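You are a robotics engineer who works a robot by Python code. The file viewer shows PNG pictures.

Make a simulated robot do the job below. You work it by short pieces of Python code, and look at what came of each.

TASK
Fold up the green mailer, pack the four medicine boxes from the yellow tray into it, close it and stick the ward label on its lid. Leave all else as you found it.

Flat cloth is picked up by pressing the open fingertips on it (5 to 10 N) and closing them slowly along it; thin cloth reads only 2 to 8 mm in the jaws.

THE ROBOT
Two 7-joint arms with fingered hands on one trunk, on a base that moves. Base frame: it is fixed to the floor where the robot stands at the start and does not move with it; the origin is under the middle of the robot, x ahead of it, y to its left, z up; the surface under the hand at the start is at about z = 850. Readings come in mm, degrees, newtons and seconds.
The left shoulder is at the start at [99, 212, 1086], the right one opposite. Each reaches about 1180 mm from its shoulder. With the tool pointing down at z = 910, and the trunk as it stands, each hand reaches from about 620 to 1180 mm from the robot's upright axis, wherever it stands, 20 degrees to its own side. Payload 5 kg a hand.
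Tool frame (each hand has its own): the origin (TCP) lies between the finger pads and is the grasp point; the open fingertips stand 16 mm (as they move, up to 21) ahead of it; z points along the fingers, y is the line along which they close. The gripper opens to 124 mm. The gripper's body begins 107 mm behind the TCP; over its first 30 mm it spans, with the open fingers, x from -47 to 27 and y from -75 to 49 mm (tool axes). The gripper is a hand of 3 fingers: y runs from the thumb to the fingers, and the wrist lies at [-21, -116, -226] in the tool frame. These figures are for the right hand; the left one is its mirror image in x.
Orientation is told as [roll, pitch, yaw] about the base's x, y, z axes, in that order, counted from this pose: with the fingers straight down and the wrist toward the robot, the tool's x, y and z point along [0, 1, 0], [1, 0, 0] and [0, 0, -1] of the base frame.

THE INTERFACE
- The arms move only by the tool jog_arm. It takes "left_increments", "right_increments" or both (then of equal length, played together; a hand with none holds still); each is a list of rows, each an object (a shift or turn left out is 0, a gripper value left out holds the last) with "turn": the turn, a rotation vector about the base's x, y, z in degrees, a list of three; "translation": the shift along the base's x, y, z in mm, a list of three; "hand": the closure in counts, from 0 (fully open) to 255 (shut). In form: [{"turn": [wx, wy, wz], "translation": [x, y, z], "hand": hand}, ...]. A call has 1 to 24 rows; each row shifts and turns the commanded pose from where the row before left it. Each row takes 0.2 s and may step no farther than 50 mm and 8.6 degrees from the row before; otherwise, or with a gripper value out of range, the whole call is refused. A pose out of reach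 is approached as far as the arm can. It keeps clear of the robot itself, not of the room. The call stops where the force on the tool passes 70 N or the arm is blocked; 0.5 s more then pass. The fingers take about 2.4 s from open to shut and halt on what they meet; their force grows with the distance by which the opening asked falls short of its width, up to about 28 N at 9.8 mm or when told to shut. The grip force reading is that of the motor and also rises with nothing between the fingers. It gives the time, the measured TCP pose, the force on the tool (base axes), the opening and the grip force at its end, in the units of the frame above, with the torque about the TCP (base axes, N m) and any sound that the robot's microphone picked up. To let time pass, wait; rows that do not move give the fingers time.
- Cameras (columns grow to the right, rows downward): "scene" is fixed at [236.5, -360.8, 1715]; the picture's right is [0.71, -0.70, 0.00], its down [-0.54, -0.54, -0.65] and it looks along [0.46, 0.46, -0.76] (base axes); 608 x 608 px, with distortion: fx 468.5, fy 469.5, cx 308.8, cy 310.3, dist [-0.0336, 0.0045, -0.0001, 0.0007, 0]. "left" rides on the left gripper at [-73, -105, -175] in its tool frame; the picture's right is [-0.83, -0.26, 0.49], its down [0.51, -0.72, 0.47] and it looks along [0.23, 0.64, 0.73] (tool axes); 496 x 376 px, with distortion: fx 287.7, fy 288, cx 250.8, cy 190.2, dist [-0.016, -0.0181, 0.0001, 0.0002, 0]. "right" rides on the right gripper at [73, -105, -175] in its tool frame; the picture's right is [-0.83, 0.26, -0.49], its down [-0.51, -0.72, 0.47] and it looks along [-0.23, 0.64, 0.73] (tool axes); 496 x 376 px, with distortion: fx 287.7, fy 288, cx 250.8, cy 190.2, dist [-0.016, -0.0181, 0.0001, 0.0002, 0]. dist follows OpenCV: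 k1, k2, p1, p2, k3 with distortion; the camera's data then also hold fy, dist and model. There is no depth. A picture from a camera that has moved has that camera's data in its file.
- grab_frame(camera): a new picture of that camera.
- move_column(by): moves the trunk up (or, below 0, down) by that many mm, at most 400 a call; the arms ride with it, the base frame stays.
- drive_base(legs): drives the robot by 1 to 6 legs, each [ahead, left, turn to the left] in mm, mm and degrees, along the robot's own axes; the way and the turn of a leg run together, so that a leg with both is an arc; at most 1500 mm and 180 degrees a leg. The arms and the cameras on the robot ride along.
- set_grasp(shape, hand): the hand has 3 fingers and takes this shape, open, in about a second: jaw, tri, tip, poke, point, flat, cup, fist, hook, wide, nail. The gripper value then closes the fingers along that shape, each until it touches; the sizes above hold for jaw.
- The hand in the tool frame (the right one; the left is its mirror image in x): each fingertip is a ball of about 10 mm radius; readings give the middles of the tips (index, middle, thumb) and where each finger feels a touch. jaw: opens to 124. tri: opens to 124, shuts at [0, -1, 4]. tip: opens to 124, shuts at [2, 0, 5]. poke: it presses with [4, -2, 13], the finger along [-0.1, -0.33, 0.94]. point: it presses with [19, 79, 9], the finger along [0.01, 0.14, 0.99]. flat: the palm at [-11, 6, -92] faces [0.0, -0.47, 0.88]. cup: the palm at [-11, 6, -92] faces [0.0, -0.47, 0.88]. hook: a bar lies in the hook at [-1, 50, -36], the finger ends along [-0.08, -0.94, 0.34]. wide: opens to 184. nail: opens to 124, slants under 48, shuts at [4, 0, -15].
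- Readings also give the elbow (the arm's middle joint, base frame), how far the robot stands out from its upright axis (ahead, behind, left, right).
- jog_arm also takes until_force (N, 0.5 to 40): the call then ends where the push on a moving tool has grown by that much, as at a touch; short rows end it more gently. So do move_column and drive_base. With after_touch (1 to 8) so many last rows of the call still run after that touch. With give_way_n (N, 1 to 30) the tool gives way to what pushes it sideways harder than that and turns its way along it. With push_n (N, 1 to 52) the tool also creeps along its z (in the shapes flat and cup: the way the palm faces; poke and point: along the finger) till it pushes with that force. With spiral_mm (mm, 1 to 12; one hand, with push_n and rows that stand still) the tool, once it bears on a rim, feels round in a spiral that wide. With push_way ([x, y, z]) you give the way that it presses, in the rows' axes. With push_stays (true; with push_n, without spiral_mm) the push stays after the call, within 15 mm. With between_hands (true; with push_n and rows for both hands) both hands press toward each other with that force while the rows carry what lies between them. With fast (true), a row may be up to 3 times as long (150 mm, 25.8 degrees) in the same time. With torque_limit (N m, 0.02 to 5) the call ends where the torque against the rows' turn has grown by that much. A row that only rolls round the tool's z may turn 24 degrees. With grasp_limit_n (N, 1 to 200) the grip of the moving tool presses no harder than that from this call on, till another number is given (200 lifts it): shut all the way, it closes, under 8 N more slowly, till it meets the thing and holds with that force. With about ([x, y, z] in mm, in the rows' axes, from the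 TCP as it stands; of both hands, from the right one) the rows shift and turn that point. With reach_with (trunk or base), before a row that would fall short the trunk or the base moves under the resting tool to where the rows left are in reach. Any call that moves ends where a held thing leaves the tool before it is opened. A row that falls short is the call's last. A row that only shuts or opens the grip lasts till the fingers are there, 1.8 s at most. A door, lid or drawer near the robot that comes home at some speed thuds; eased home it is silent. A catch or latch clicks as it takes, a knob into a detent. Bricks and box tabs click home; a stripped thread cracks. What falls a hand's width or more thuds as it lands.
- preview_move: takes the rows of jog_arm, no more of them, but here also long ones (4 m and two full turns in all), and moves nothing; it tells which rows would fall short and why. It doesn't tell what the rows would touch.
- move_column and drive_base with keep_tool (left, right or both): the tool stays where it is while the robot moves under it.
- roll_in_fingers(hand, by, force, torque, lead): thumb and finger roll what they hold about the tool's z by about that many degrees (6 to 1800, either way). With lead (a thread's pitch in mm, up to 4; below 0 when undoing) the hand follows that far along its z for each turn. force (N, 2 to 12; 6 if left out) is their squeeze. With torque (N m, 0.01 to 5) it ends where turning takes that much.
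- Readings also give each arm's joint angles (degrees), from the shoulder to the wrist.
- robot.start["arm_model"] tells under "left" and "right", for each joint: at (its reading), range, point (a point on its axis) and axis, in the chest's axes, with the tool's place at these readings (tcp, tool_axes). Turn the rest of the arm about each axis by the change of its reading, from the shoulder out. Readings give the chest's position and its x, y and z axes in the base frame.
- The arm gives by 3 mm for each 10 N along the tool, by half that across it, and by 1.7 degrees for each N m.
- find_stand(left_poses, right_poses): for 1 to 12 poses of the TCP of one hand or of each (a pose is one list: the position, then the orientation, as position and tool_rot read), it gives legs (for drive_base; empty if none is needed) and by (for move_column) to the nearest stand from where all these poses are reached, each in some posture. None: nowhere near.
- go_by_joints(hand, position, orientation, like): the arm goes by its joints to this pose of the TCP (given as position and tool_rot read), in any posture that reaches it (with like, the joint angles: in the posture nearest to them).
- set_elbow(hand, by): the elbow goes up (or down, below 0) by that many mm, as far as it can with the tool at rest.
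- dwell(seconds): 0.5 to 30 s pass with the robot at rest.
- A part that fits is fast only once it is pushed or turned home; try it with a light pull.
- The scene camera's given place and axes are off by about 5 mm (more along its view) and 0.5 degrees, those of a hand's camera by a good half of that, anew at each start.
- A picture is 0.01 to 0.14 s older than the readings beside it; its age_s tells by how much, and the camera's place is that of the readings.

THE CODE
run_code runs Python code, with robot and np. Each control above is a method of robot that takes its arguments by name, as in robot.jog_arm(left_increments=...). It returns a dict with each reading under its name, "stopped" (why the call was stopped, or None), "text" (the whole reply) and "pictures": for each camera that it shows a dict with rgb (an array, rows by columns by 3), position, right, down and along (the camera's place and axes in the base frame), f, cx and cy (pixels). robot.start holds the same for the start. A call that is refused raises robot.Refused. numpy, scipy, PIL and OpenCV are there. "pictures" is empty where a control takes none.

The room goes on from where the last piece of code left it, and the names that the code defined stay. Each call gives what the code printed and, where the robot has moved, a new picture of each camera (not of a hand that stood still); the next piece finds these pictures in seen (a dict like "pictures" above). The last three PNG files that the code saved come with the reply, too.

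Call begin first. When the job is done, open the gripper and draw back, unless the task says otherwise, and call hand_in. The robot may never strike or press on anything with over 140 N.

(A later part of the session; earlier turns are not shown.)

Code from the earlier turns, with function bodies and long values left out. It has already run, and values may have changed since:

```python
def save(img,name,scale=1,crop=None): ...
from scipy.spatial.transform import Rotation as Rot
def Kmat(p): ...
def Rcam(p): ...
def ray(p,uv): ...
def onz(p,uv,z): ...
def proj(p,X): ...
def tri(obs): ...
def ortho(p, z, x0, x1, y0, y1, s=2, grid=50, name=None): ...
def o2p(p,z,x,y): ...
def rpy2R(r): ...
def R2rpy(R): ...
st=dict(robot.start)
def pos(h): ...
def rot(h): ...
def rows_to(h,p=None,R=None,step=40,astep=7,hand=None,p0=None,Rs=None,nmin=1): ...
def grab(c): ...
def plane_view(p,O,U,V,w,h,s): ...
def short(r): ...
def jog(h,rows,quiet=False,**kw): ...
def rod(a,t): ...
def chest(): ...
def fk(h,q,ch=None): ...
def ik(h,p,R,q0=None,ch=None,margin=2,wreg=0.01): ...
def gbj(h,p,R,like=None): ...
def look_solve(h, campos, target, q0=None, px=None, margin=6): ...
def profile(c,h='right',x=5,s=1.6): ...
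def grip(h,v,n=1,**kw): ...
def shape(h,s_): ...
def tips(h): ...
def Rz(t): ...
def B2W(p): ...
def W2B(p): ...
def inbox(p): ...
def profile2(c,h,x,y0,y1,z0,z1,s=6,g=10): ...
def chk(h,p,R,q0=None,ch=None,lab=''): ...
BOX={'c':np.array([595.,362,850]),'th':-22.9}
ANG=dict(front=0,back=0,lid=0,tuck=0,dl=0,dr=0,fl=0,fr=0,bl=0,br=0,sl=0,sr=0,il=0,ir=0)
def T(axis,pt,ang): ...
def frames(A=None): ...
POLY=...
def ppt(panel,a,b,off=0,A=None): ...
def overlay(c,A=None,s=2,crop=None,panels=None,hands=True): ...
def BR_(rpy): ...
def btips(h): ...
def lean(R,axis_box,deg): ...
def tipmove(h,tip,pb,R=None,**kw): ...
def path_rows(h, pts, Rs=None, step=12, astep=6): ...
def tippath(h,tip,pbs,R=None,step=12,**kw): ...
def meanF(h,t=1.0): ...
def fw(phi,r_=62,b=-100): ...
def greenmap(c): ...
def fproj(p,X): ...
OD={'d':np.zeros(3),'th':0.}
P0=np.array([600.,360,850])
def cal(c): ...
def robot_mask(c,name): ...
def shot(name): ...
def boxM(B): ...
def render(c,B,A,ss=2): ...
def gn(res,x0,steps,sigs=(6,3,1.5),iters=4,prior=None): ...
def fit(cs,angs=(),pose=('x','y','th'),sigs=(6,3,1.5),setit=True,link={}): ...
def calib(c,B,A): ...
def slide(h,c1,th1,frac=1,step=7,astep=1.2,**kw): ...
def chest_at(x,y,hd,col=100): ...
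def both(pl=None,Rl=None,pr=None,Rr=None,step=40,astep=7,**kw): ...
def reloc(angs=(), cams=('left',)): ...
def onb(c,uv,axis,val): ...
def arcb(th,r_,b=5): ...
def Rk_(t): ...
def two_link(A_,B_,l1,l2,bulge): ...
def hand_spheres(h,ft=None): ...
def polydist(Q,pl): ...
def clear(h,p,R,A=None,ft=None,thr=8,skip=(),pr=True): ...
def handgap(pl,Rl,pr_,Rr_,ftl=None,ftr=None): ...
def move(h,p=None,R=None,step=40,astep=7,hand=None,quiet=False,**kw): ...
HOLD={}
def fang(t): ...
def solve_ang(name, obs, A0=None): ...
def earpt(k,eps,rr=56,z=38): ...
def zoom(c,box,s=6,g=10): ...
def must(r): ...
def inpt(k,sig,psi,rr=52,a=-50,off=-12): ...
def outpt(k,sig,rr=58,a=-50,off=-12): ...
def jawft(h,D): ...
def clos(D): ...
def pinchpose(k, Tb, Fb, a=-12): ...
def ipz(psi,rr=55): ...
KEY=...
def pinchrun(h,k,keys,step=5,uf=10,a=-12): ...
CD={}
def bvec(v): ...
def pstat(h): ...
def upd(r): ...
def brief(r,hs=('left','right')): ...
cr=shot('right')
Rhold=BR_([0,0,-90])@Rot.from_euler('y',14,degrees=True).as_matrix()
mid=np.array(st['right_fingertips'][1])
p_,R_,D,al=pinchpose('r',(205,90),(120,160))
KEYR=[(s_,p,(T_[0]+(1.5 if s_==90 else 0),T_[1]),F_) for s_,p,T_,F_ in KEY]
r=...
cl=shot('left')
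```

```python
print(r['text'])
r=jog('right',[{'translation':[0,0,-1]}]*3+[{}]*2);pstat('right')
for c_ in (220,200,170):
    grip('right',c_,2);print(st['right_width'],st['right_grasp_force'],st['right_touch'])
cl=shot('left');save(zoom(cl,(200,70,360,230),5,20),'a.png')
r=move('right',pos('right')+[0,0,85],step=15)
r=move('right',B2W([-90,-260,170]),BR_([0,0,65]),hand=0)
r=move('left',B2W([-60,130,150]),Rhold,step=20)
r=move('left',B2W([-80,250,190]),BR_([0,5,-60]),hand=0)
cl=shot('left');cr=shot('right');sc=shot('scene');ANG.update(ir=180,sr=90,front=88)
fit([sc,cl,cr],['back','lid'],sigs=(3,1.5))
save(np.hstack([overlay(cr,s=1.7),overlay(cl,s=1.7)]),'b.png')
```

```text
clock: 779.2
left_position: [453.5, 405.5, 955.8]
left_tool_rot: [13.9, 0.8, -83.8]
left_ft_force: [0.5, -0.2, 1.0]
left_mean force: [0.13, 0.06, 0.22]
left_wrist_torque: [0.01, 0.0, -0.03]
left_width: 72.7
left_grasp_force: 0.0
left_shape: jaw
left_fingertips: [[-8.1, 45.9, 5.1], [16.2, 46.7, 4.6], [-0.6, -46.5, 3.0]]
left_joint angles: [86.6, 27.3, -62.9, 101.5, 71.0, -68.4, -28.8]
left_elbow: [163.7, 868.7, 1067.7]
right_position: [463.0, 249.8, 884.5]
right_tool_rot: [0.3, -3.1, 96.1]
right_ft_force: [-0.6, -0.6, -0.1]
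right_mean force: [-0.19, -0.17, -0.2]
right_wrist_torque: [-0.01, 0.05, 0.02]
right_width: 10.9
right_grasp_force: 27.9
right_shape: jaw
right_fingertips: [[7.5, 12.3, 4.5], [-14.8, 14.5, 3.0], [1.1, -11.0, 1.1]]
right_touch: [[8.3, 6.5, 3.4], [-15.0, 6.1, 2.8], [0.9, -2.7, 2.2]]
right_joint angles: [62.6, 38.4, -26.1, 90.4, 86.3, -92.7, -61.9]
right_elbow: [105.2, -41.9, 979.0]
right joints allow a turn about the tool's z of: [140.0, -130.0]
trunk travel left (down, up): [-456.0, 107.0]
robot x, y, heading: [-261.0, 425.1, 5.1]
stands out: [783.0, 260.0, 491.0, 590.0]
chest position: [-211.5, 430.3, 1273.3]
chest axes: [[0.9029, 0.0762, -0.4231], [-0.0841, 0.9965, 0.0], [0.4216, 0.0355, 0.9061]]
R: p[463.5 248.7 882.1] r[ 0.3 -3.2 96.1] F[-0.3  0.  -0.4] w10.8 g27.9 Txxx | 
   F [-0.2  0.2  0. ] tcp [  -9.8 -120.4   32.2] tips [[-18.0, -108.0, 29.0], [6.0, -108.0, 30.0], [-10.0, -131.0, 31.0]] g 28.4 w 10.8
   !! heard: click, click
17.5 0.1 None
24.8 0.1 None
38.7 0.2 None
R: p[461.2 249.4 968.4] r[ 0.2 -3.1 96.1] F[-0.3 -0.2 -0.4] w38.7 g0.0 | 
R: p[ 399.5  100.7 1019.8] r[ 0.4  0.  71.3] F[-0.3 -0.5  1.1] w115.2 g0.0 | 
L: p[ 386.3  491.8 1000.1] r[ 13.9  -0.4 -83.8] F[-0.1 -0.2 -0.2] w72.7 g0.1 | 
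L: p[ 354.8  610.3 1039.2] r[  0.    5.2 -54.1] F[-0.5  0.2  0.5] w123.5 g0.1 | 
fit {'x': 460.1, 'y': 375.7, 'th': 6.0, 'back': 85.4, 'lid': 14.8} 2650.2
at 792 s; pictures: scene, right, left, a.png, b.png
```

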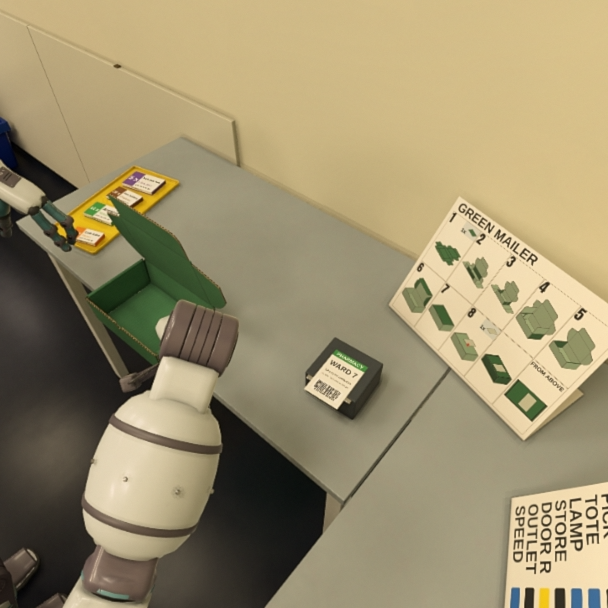

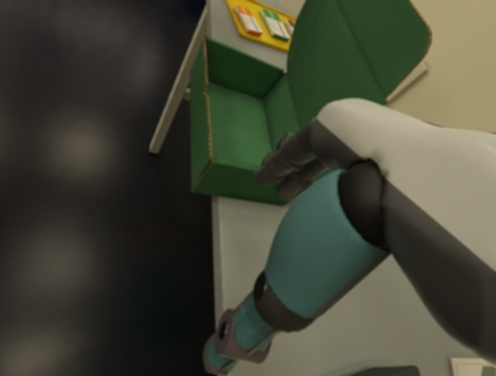

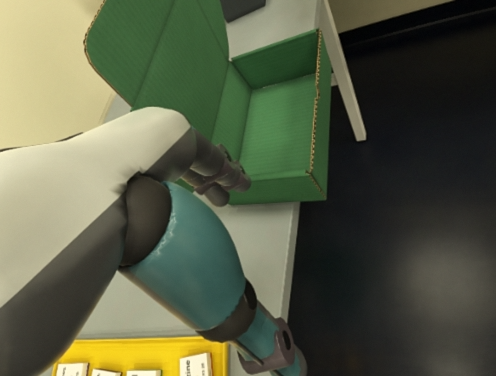

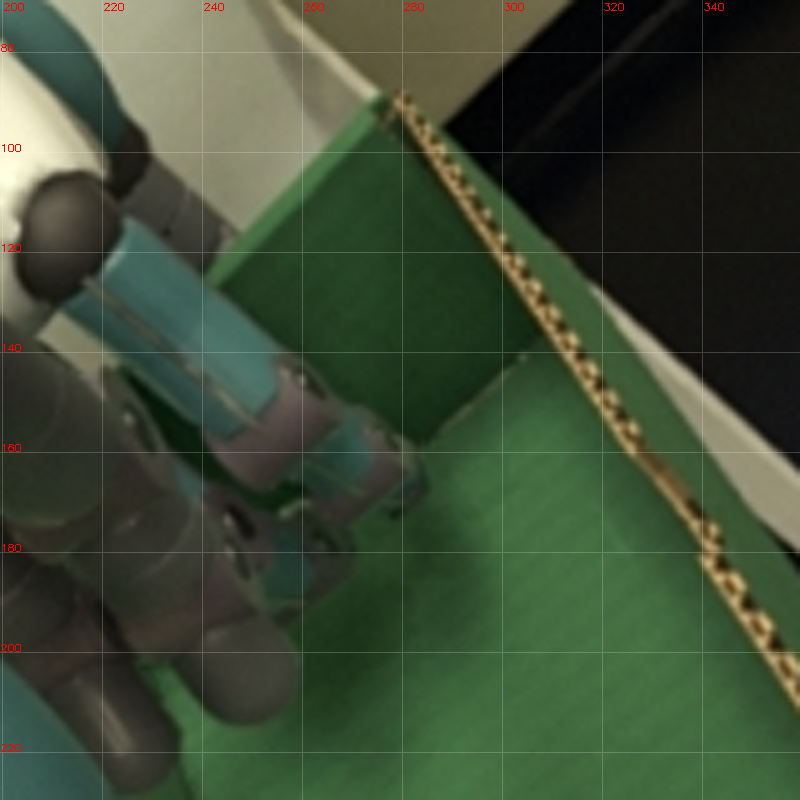

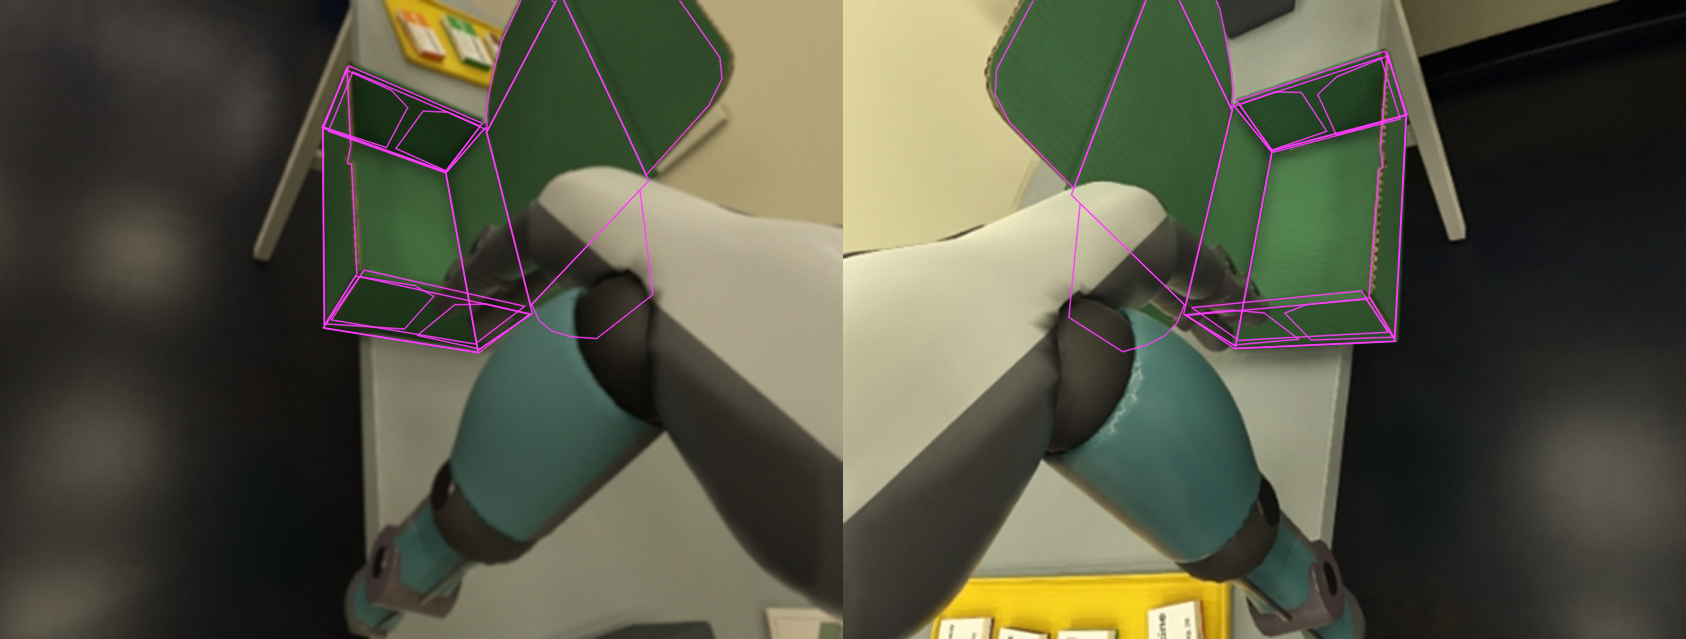

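```python
BOX['c']=B2W([0,-1.5,0])
Rq=BR_([0,0,-90])@Rot.from_euler('y',4,degrees=True).as_matrix()
clear('left',B2W([-14,121,32]),Rq,ft=jawft('left',50));clear('left',B2W([-14,121,110]),Rq,ft=jawft('left',50))
r=move('left',B2W([-40,140,135]),Rq,hand=180)
r=move('left',B2W([-14,121,110]),Rq,step=15,hand=180)
r=must(move('left',B2W([-14,121,32]),Rq,step=10,until_force=5))
r=jog('left',[{'hand':255}]*2);pstat('left')
for i in range(2):
    r=jog('left',[{'translation':[0,0,1.2]}]*2+[{}]*3);pstat('left')
```

```text
left [-14. 121.  32.] {'sl:thumbT': 8}
left [-14. 121. 110.] {}
L: p[407.  508.6 984.9] r[  4.1  -0.1 -83.9] F[ 0.1 -0.8 -0.2] w48.7 g1.3 | 
L: p[434.  493.1 959.7] r[  4.   0. -84.] F[ 0.2  0.5 -0.4] w35.8 g0.0 | 
L: p[433.5 495.2 881.3] r[  3.8   0.  -84. ] F[-0.8  1.1 -1. ] w35.8 g0.0 | 
L: p[433.3 495.2 881.6] r[  3.8   0.  -83.9] F[-0.1  0.3  0.8] w4.8 g28.0 Txxx | 
   F [-0.2 -0.  -0.2] tcp [-14.1 123.1  31.6] tips [[-22.0, 113.0, 27.0], [1.0, 112.0, 27.0], [-14.0, 136.0, 29.0]] g 28.0 w 4.0
L: p[433.  493.6 884.7] r[  3.8   0.  -83.9] F[-0.2 -1.2 -0.3] w4.0 g28.0 Txxx | 
   F [-0.2 -0.1 -0.4] tcp [-14.6 121.5  34.8] tips [[-23.0, 112.0, 30.0], [1.0, 110.0, 30.0], [-15.0, 134.0, 32.0]] g 28.2 w 4.0
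L: p[432.9 493.9 886.9] r[  4.    0.  -84.1] F[-0.1 -0.2 -0.9] w3.9 g27.9 Txxx | 
   F [-0.   0.2 -0.5] tcp [-14.7 121.8  36.9] tips [[-23.0, 113.0, 32.0], [1.0, 111.0, 33.0], [-14.0, 135.0, 33.0]] g 27.5 w 3.4
at 807 s; pictures: scene, left
```

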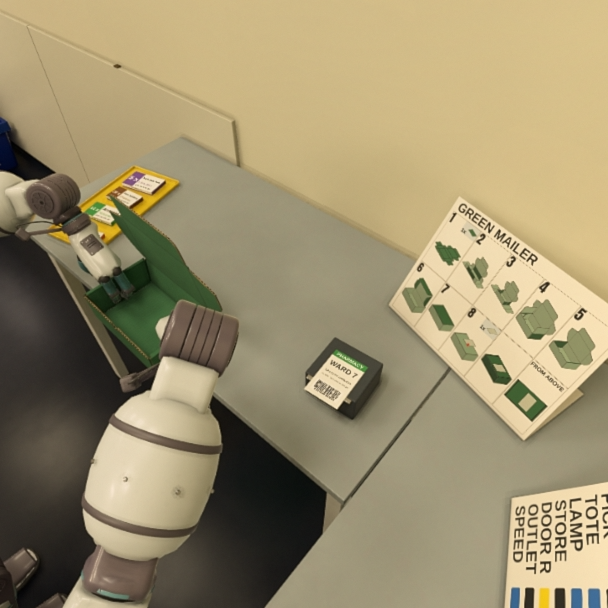

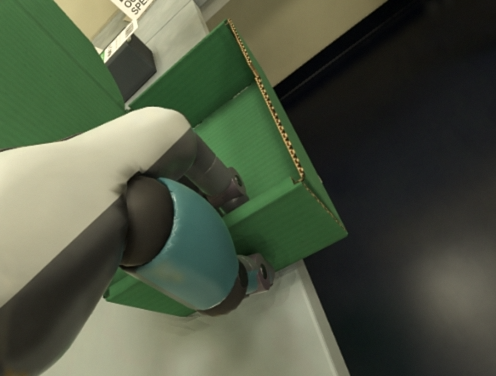

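```python
import inspect
print(BOX, ANG)
print(pos('left'), R2rpy(rot('left')), pos('right'), R2rpy(rot('right')))
print(st.keys())
```

```text
{'c': array([460.3, 374.3, 850. ]), 'th': np.float64(6.018380886337812), 'rx': 0, 'ry': 0} {'front': 88, 'back': np.float64(85.4281280169189), 'lid': np.float64(14.755884899459392), 'tuck': 1, 'dl': 0, 'dr': 0, 'fl': 90, 'fr': 95, 'bl': 90, 'br': 90, 'sl': 90, 'sr': 90, 'il': 180, 'ir': 180}
[432.9 493.8 886.9] [  4.    0.  -84.1] [ 398.6  100.9 1018.8] [ 0.3  0.  71.2]
dict_keys(['stopped', 'text', 'clock', 'left_position', 'left_tool_rot', 'left_ft_force', 'left_wrist_torque', 'left_width', 'left_grasp_force', 'left_shape', 'left_fingertips', 'left_joint angles', 'left_elbow', 'right_position', 'right_tool_rot', 'right_ft_force', 'right_wrist_torque', 'right_width', 'right_grasp_force', 'right_shape', 'right_fingertips', 'right_joint angles', 'right_elbow', 'trunk travel left (down, up)', 'robot x, y, heading', 'stands out', 'chest position', 'chest axes', 'pictures', 'arm_model', "right joints allow a turn about the tool's z of", 'the right forearm leant on something, up to 6 N', "left joints allow a turn about the tool's z of", 'left hand out of reach, approached as far as the arm can', 'left_mean force', 'right_mean force', 'left_touch', 'stopped in row 10 (left hand)', 'stopped in row 11 (left hand)', 'stopped in row 6 (left hand)', 'stopped in row 8 (left hand)', 'left_still pressing with', 'right_touch', 'stopped in row 14 (left hand)', 'stopped in row 13 (left hand)', 'stopped in row 3 (left hand)', 'stopped in row 5 (left hand)', 'stopped in row 8 (right hand)', 'stopped in row 6 (right hand)', 'right_still pressing with', 'stopped in row 5 (right hand)', 'stopped in row 2 (left hand)', 'heard', 'stopped in row 4 (left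 hand)'])
at 807 s; pictures: none, as the robot has not moved
```

```python
cs={c:grab(c) for c in ['scene','left','right']}
print(type(cs['scene']), cs['scene'].keys())
for c in cs:
    save(cs[c]['rgb'], c+'_now.png', 2)
```

```text
<class 'dict'> dict_keys(['position', 'right', 'down', 'along', 'f', 'cx', 'cy', 'fy', 'dist', 'model', 'age_s', 'rgb'])
at 810 s; pictures: scene_now.png, left_now.png, right_now.png
```

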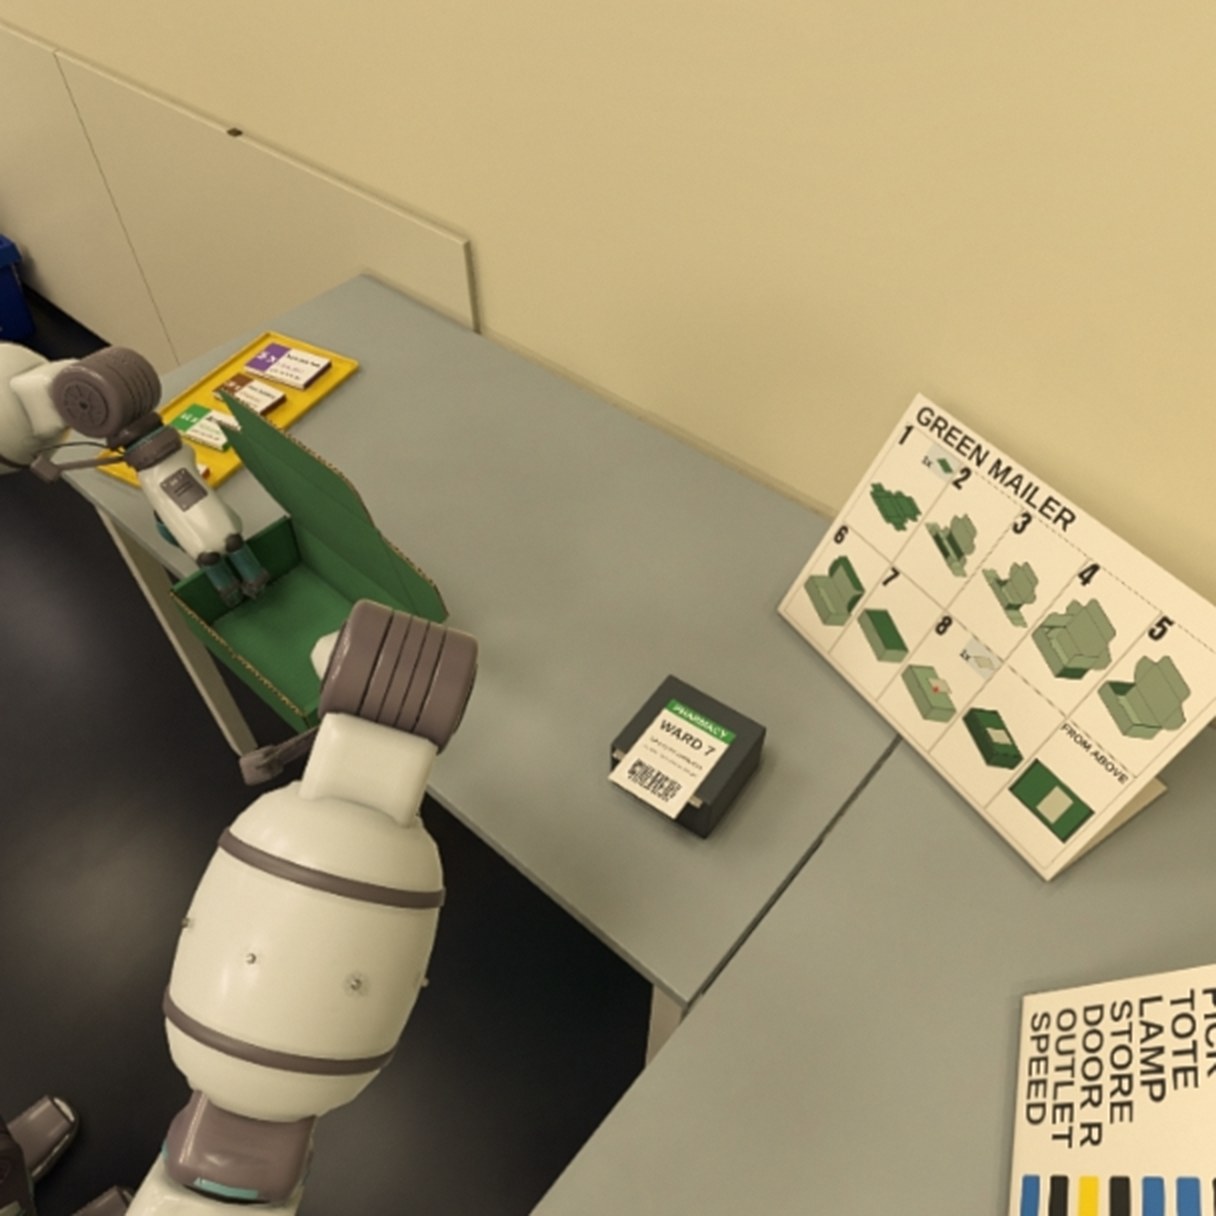

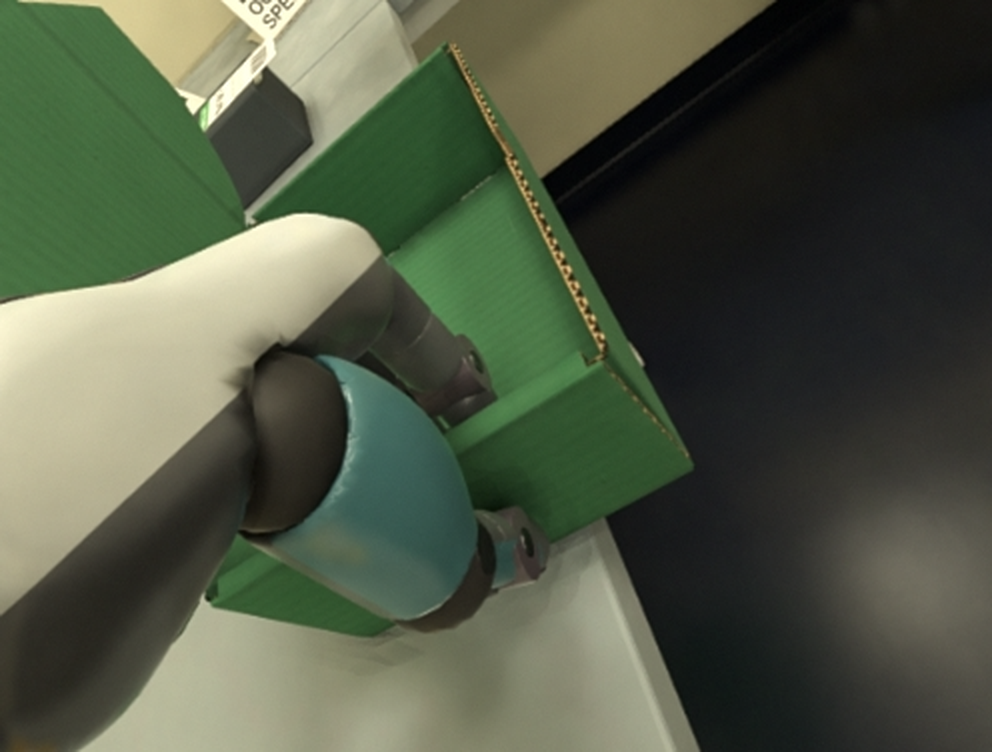

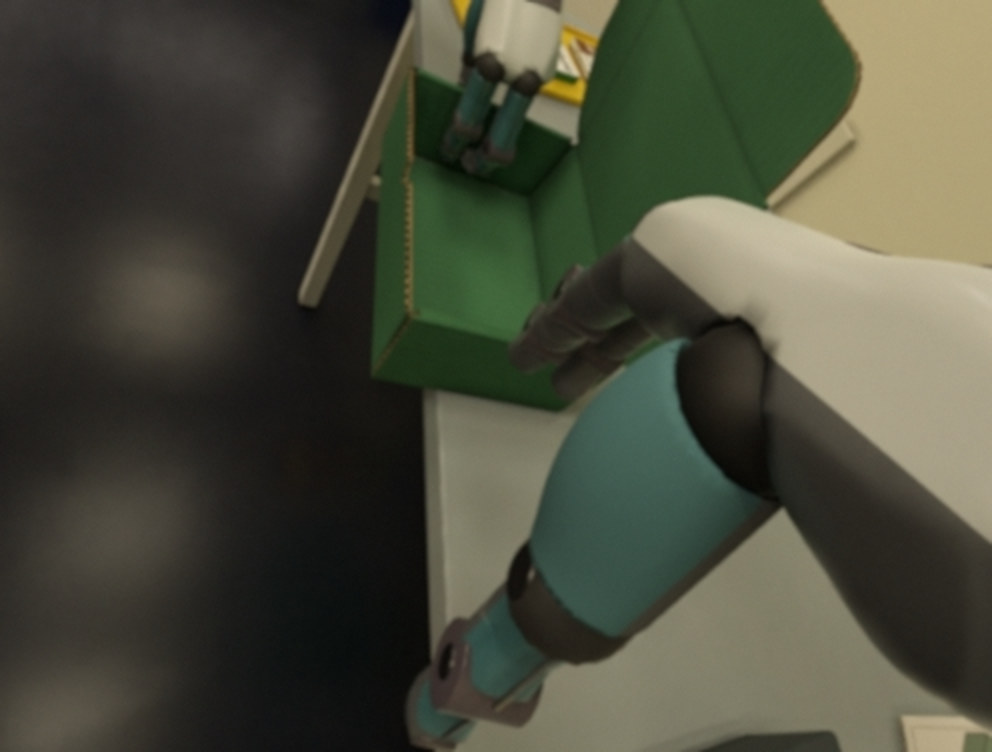

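```python
HOLD['left']=True if isinstance(HOLD,dict) else None
print(HOLD)
p=pos('left')+bvec([40,0,0])
r=move('left',p,rot('left'),step=8)
pstat('left')
r=move('left',pos('left')+bvec([40,0,0]),rot('left'),step=8)
pstat('left')
BOX['c']=BOX['c']+bvec([80,0,0])
print(BOX)
```

```text
{'left': True}
L: p[475.1 499.2 888.1] r[  3.9   0.  -84.2] F[ 0.5 -0.3 -1.1] w3.9 g27.6 Txxx | 
   F [ 0.2 -0.3 -0.5] tcp [ 27.8 122.7  37.9] tips [[22.0, 114.0, 34.0], [44.0, 111.0, 34.0], [29.0, 136.0, 36.0]] g 27.7 w 3.9
L: p[514.1 501.4 886.7] r[  3.9   0.1 -84.2] F[ 0.   0.5 -0.7] w2.9 g28.7 Txxx | 
   F [ 0.2  0.  -0.8] tcp [ 66.9 120.8  36.7] tips [[61.0, 113.0, 32.0], [83.0, 110.0, 34.0], [70.0, 135.0, 33.0]] g 28.1 w 2.9
{'c': array([539.8, 382.6, 850. ]), 'th': np.float64(6.018380886337812), 'rx': 0, 'ry': 0}
at 818 s; pictures: scene, left
```

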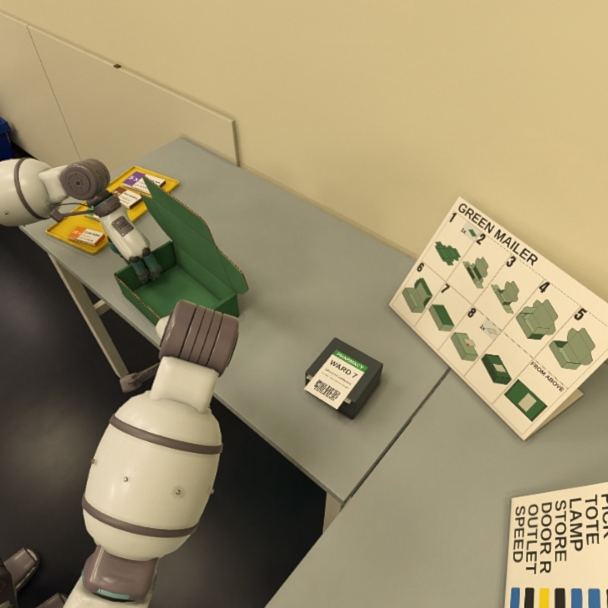

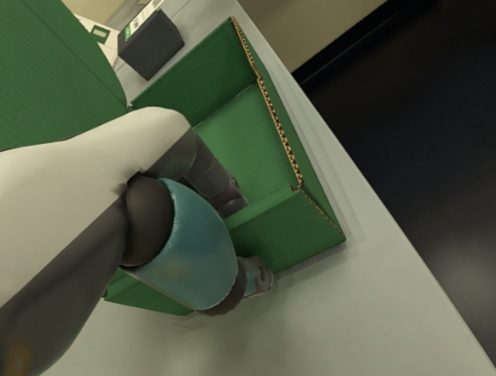

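```python
p=pos('left').copy(); p[2]=881.6
r=move('left',p,rot('left'),step=3)
pstat('left')
HOLD['left']=False
for v in [225,205,175]:
    r=grip('left',v,2)
    print(r.get('heard'))
pstat('left')
```

```text
L: p[513.6 502.1 882.6] r[  3.9   0.  -84.2] F[-0.3  0.4 -0.3] w3.3 g28.3 Txxx | 
   F [-0.2  0.2  0.7] tcp [-14.1 121.4  33. ] tips [[-25.0, 113.0, 28.0], [2.0, 111.0, 30.0], [-16.0, 136.0, 29.0]] g 27.9 w 3.3
None
None
None
   F [-0.1 -0.  -0.1] tcp [-13.6 121.4  32.4] tips [[-23.0, 93.0, 27.0], [3.0, 92.0, 29.0], [-13.0, 152.0, 30.0]] g 0.0 w 37.6
at 826 s; pictures: scene, left
```

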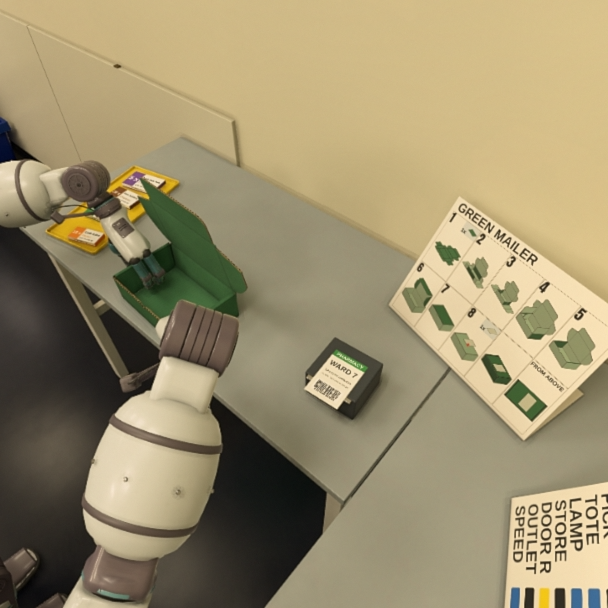

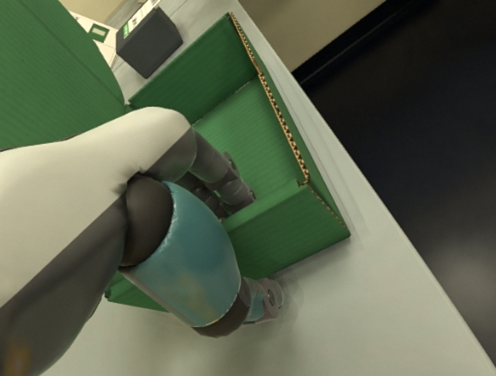

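```python
r=move('left',B2W([-25,121.4,115]),rot('left'),step=20)
r=move('left',B2W([-60,170,190]),rot('left'),step=30)
cs={c:grab(c) for c in ['scene','left','right']}
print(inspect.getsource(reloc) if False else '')
reloc(['back','lid'])
print(BOX,ANG)
save(cs['right']['rgb'],'r.png',3,crop=(150,0,400,220))
```

```text
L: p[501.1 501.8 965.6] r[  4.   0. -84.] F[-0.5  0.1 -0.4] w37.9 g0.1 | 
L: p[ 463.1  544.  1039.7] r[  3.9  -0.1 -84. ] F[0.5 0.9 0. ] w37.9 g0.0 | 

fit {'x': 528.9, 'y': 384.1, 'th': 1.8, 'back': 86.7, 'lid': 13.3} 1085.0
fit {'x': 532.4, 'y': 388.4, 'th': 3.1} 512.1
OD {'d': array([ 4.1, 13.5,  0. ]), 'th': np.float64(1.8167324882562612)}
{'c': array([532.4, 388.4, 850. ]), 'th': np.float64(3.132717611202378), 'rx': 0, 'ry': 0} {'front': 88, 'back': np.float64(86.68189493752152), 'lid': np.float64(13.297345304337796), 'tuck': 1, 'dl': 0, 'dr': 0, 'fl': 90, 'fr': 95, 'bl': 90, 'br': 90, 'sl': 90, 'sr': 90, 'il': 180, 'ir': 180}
at 832 s; pictures: scene, left, r.png
```

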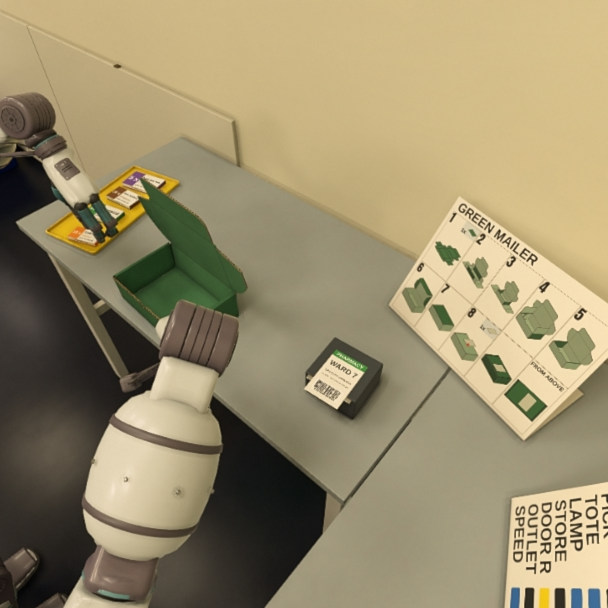

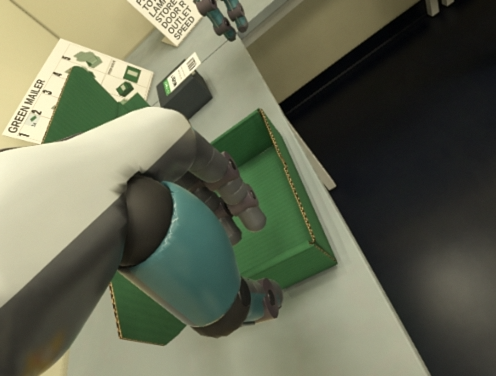

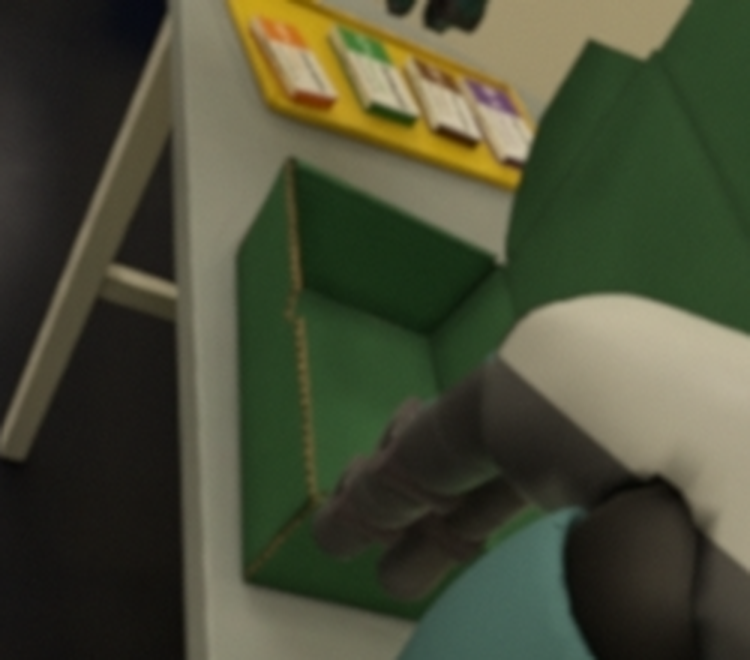

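```python
cs={c:grab(c) for c in ['scene','left','right']}
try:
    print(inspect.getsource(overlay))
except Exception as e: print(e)
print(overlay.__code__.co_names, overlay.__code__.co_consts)
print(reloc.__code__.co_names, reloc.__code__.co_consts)
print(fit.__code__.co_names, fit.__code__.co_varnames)
overlay('left'); overlay('right'); overlay('scene',s=4,crop=(90,160,270,340))
```

```text
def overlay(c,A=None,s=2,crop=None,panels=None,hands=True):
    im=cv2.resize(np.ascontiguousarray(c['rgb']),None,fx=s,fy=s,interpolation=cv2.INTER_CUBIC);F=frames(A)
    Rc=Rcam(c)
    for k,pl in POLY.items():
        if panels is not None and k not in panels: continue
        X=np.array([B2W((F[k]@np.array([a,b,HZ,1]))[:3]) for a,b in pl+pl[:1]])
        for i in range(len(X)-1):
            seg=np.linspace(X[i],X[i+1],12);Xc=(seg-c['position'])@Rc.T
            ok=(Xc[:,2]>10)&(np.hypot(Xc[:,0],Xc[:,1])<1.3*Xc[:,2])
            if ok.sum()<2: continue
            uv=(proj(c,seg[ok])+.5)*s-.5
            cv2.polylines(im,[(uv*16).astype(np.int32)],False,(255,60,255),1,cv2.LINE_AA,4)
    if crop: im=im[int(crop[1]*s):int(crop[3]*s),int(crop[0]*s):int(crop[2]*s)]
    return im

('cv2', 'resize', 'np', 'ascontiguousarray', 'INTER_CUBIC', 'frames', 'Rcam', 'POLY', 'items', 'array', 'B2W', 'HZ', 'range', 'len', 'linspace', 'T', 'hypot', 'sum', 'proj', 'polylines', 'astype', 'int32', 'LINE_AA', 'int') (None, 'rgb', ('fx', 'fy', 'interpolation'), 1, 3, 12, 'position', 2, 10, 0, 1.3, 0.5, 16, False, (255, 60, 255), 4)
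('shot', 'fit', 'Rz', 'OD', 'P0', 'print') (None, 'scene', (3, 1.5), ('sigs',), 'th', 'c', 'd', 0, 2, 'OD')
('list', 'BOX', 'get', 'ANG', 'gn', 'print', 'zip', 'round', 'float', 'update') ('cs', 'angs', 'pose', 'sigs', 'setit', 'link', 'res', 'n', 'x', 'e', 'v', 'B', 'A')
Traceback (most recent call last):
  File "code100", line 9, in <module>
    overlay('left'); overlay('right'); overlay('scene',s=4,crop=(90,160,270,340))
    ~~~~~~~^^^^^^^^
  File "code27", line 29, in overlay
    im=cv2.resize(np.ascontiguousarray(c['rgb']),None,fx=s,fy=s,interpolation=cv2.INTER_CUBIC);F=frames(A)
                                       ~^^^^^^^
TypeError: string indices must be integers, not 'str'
at 834 s; pictures: none, as the robot has not moved
```

```python
save(overlay(cs['left']),'ol.png'); save(overlay(cs['right']),'or.png'); save(overlay(cs['scene'],s=4,crop=(90,160,270,340)),'os.png')
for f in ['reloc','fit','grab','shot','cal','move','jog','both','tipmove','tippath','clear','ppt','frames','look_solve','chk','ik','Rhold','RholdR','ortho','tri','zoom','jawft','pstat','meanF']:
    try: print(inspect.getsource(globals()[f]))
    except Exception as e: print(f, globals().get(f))
print(POLY)
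```

```text
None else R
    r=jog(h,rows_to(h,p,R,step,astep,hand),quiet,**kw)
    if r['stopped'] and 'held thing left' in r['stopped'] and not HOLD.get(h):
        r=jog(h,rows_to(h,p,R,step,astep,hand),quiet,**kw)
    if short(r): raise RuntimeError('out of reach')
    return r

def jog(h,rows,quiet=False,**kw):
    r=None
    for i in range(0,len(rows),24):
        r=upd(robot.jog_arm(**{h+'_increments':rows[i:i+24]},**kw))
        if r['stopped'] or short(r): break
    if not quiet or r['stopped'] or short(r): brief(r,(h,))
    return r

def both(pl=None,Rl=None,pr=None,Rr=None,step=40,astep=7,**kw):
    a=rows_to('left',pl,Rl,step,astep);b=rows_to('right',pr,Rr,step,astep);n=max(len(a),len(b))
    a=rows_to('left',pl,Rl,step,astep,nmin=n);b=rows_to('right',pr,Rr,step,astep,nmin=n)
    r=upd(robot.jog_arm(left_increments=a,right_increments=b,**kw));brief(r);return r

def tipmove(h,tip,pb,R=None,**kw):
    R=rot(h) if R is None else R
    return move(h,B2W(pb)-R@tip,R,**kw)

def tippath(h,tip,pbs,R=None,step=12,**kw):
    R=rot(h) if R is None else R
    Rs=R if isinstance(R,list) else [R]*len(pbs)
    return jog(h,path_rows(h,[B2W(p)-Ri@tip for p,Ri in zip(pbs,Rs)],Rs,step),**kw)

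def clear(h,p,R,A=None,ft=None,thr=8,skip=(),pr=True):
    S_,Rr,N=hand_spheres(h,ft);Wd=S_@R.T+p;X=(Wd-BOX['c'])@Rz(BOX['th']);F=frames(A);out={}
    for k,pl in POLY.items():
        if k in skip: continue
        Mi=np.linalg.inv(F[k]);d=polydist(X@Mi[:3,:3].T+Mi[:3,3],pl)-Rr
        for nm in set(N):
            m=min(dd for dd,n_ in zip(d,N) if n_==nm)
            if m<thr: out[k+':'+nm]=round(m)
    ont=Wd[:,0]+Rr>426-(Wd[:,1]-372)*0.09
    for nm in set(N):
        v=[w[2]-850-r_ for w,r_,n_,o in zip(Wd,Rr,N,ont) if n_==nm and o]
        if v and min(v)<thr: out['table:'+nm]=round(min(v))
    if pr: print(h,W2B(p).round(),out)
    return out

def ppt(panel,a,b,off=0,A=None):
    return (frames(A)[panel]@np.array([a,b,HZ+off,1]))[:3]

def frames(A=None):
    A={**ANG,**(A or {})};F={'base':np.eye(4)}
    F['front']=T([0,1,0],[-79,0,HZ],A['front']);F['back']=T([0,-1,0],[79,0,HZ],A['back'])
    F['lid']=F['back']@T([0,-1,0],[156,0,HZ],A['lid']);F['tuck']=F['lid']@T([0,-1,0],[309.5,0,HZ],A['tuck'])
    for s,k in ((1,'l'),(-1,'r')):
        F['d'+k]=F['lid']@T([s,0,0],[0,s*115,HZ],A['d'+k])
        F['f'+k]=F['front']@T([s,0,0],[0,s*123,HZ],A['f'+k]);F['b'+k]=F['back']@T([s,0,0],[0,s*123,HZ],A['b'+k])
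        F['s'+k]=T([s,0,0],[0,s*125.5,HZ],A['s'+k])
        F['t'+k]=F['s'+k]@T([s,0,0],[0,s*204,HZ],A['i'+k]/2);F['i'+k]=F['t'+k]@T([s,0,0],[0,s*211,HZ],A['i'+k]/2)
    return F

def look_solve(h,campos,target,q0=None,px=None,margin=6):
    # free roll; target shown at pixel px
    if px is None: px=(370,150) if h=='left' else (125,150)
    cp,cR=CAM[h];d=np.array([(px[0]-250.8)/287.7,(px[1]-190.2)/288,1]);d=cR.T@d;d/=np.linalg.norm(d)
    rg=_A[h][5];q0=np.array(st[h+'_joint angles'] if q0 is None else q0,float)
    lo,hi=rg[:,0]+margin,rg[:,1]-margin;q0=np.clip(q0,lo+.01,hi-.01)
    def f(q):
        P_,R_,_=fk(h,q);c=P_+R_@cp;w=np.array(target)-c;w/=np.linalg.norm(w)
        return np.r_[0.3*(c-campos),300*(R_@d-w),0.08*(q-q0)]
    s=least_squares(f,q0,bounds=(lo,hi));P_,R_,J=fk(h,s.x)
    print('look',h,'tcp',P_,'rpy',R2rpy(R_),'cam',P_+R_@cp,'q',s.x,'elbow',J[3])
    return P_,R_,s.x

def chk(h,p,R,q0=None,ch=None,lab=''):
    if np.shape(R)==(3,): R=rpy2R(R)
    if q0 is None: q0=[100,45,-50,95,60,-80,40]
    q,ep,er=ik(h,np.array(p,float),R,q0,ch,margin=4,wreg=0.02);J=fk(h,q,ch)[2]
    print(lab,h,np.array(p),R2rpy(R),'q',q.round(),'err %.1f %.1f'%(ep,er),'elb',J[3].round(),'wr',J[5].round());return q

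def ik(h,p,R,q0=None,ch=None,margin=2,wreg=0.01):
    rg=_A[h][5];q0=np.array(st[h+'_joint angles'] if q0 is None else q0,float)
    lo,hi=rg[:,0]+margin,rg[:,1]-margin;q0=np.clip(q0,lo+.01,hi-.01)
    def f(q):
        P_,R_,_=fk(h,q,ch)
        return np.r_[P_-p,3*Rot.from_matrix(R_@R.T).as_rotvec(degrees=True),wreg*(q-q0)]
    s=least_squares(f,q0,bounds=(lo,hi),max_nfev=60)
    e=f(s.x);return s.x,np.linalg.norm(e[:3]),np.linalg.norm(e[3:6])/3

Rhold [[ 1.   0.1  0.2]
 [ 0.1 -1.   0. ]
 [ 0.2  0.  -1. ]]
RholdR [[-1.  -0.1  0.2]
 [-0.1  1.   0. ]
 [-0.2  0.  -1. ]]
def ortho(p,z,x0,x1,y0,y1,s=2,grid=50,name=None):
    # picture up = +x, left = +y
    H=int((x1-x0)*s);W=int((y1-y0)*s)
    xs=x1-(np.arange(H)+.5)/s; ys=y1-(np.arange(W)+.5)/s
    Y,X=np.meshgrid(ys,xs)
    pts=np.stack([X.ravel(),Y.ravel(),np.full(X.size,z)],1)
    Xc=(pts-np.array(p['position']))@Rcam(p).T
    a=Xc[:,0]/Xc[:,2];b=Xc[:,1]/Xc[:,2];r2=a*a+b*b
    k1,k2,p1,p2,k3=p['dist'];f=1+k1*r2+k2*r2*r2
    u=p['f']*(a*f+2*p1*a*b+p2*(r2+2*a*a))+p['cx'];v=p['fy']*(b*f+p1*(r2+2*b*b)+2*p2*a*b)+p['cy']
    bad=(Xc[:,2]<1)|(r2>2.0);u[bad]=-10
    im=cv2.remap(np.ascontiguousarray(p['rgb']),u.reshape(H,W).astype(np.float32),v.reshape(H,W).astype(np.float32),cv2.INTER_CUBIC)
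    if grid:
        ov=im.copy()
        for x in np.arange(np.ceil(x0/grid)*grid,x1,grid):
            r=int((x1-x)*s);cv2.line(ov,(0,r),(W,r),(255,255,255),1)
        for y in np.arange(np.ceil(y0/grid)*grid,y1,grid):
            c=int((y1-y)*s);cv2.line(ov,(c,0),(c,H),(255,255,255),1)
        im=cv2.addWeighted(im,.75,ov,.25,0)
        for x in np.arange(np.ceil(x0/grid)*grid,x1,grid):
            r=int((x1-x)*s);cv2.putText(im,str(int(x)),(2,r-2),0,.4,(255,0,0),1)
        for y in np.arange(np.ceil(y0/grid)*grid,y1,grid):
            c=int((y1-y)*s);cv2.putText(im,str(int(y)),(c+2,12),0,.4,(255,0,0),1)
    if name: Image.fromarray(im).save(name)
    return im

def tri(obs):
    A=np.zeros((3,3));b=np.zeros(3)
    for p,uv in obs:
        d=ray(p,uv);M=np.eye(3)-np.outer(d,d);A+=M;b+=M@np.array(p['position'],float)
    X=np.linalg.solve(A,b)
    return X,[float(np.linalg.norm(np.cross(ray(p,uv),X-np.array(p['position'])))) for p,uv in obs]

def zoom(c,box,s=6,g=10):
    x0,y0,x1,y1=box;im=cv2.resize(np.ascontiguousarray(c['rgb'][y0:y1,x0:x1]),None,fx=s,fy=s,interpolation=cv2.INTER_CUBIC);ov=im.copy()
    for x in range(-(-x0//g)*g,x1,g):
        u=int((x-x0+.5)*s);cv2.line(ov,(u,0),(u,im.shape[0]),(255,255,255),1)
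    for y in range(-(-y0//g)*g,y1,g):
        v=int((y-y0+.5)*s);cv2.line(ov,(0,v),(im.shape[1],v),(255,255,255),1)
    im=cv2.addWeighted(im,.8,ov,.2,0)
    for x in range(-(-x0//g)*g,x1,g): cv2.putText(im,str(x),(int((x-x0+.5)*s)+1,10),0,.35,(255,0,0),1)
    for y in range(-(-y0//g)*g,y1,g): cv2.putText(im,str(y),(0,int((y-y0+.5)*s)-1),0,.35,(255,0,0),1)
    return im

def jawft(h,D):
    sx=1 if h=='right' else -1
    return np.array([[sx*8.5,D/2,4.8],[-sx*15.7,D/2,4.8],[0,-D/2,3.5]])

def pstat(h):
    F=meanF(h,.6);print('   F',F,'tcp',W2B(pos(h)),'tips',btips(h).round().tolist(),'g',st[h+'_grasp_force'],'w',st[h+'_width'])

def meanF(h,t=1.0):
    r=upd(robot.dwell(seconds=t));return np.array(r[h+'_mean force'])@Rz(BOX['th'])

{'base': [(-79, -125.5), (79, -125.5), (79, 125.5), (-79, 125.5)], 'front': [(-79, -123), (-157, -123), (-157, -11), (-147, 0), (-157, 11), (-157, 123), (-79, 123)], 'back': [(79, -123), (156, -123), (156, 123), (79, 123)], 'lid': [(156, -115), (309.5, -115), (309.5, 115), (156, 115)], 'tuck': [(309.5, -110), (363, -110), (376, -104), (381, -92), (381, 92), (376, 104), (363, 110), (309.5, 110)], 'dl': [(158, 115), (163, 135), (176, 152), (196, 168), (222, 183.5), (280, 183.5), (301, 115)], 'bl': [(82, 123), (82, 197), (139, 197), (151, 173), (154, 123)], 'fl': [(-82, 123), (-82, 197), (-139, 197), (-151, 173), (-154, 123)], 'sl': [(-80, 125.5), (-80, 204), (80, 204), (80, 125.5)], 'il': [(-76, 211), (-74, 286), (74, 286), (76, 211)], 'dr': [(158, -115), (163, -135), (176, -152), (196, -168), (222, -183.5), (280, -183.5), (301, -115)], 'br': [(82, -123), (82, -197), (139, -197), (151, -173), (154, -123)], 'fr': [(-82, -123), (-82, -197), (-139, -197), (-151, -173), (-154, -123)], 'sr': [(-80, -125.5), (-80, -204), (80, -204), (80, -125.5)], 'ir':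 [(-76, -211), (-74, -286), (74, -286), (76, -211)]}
at 834 s; pictures: ol.png, or.png, os.png
```

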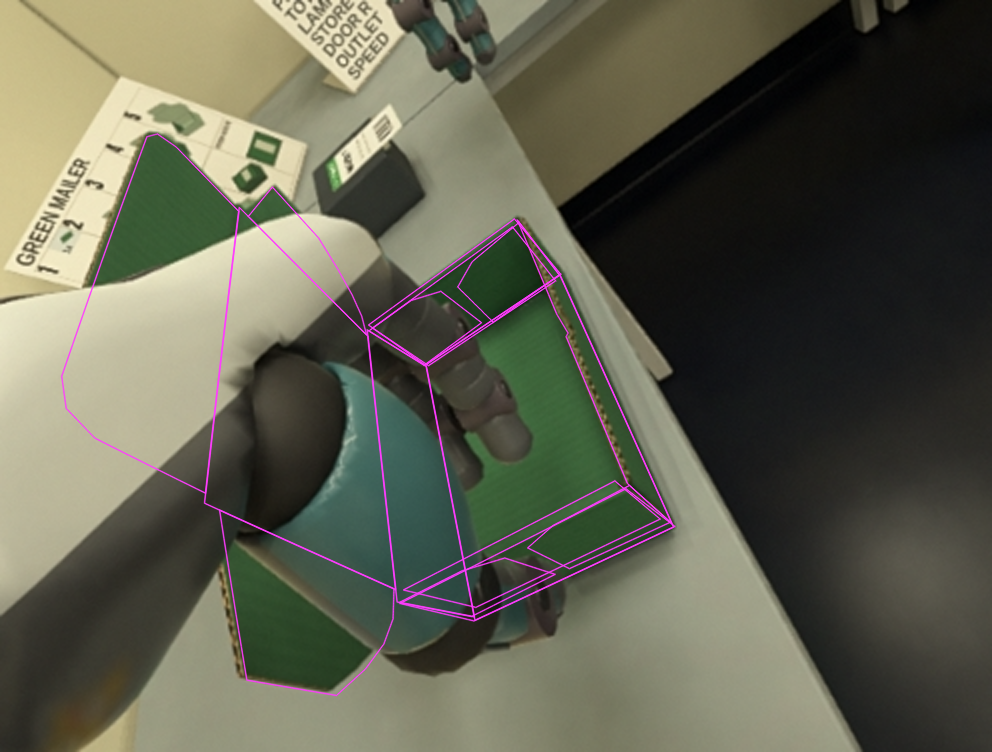

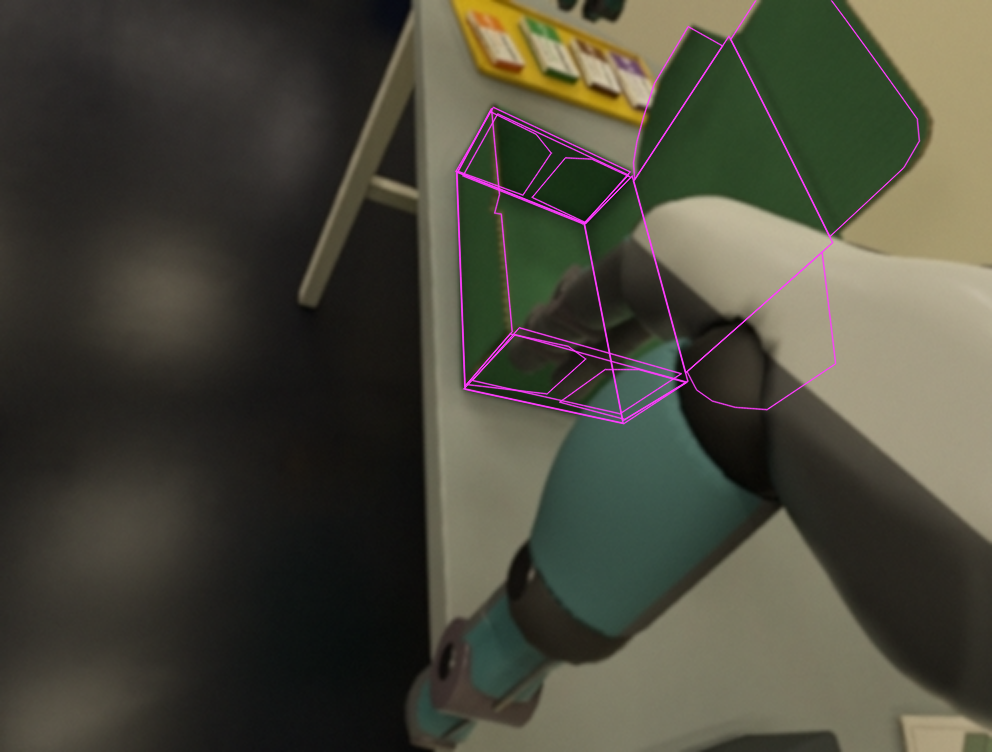

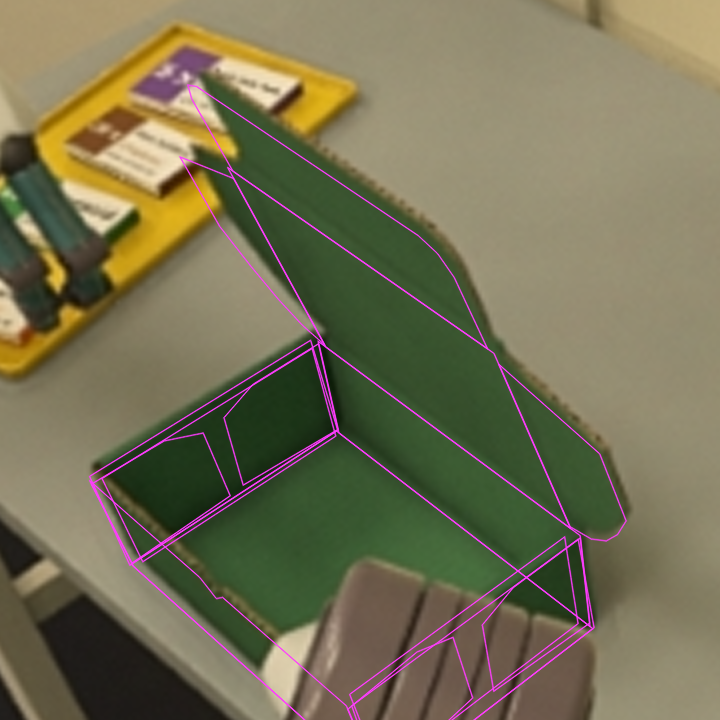

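```python
def reloc2(angs=(),cams=('left','right'),sigs=(4,2,1.2)):
    cs=[shot(n) for n in cams];B1,_=fit(cs,angs,sigs=sigs)
    B1={**B1,'c':B1['c'].copy()}
    sc=shot('scene');B0,_=fit([sc],(),sigs=(4,2,1),setit=False)
    dth=B1['th']-B0['th']
    true=Rz(-OD['th'])@(B0['c']-OD['d']-P0)+P0
    OD['th']+=dth;OD['d']=B1['c']-(Rz(OD['th'])@(true-P0)+P0);OD['d'][2]=0;print('OD',OD)
    return shot('scene'),cs
sc,cc=reloc2(['back','lid','front'])
save(overlay(sc,s=4,crop=(90,160,270,340)),'os.png'); save(overlay(cc[0]),'ol.png'); save(overlay(cc[1]),'or.png')
```

```text
fit {'x': 532.6, 'y': 388.5, 'th': 2.0, 'back': 86.4, 'lid': 12.7, 'front': 97.6} 1244.9
fit {'x': 530.1, 'y': 388.5, 'th': 2.9} 1265.1
OD {'d': array([ 6.4, 12.3,  0. ]), 'th': np.float64(0.8305071669452537)}
at 839 s; pictures: os.png, ol.png, or.png
```

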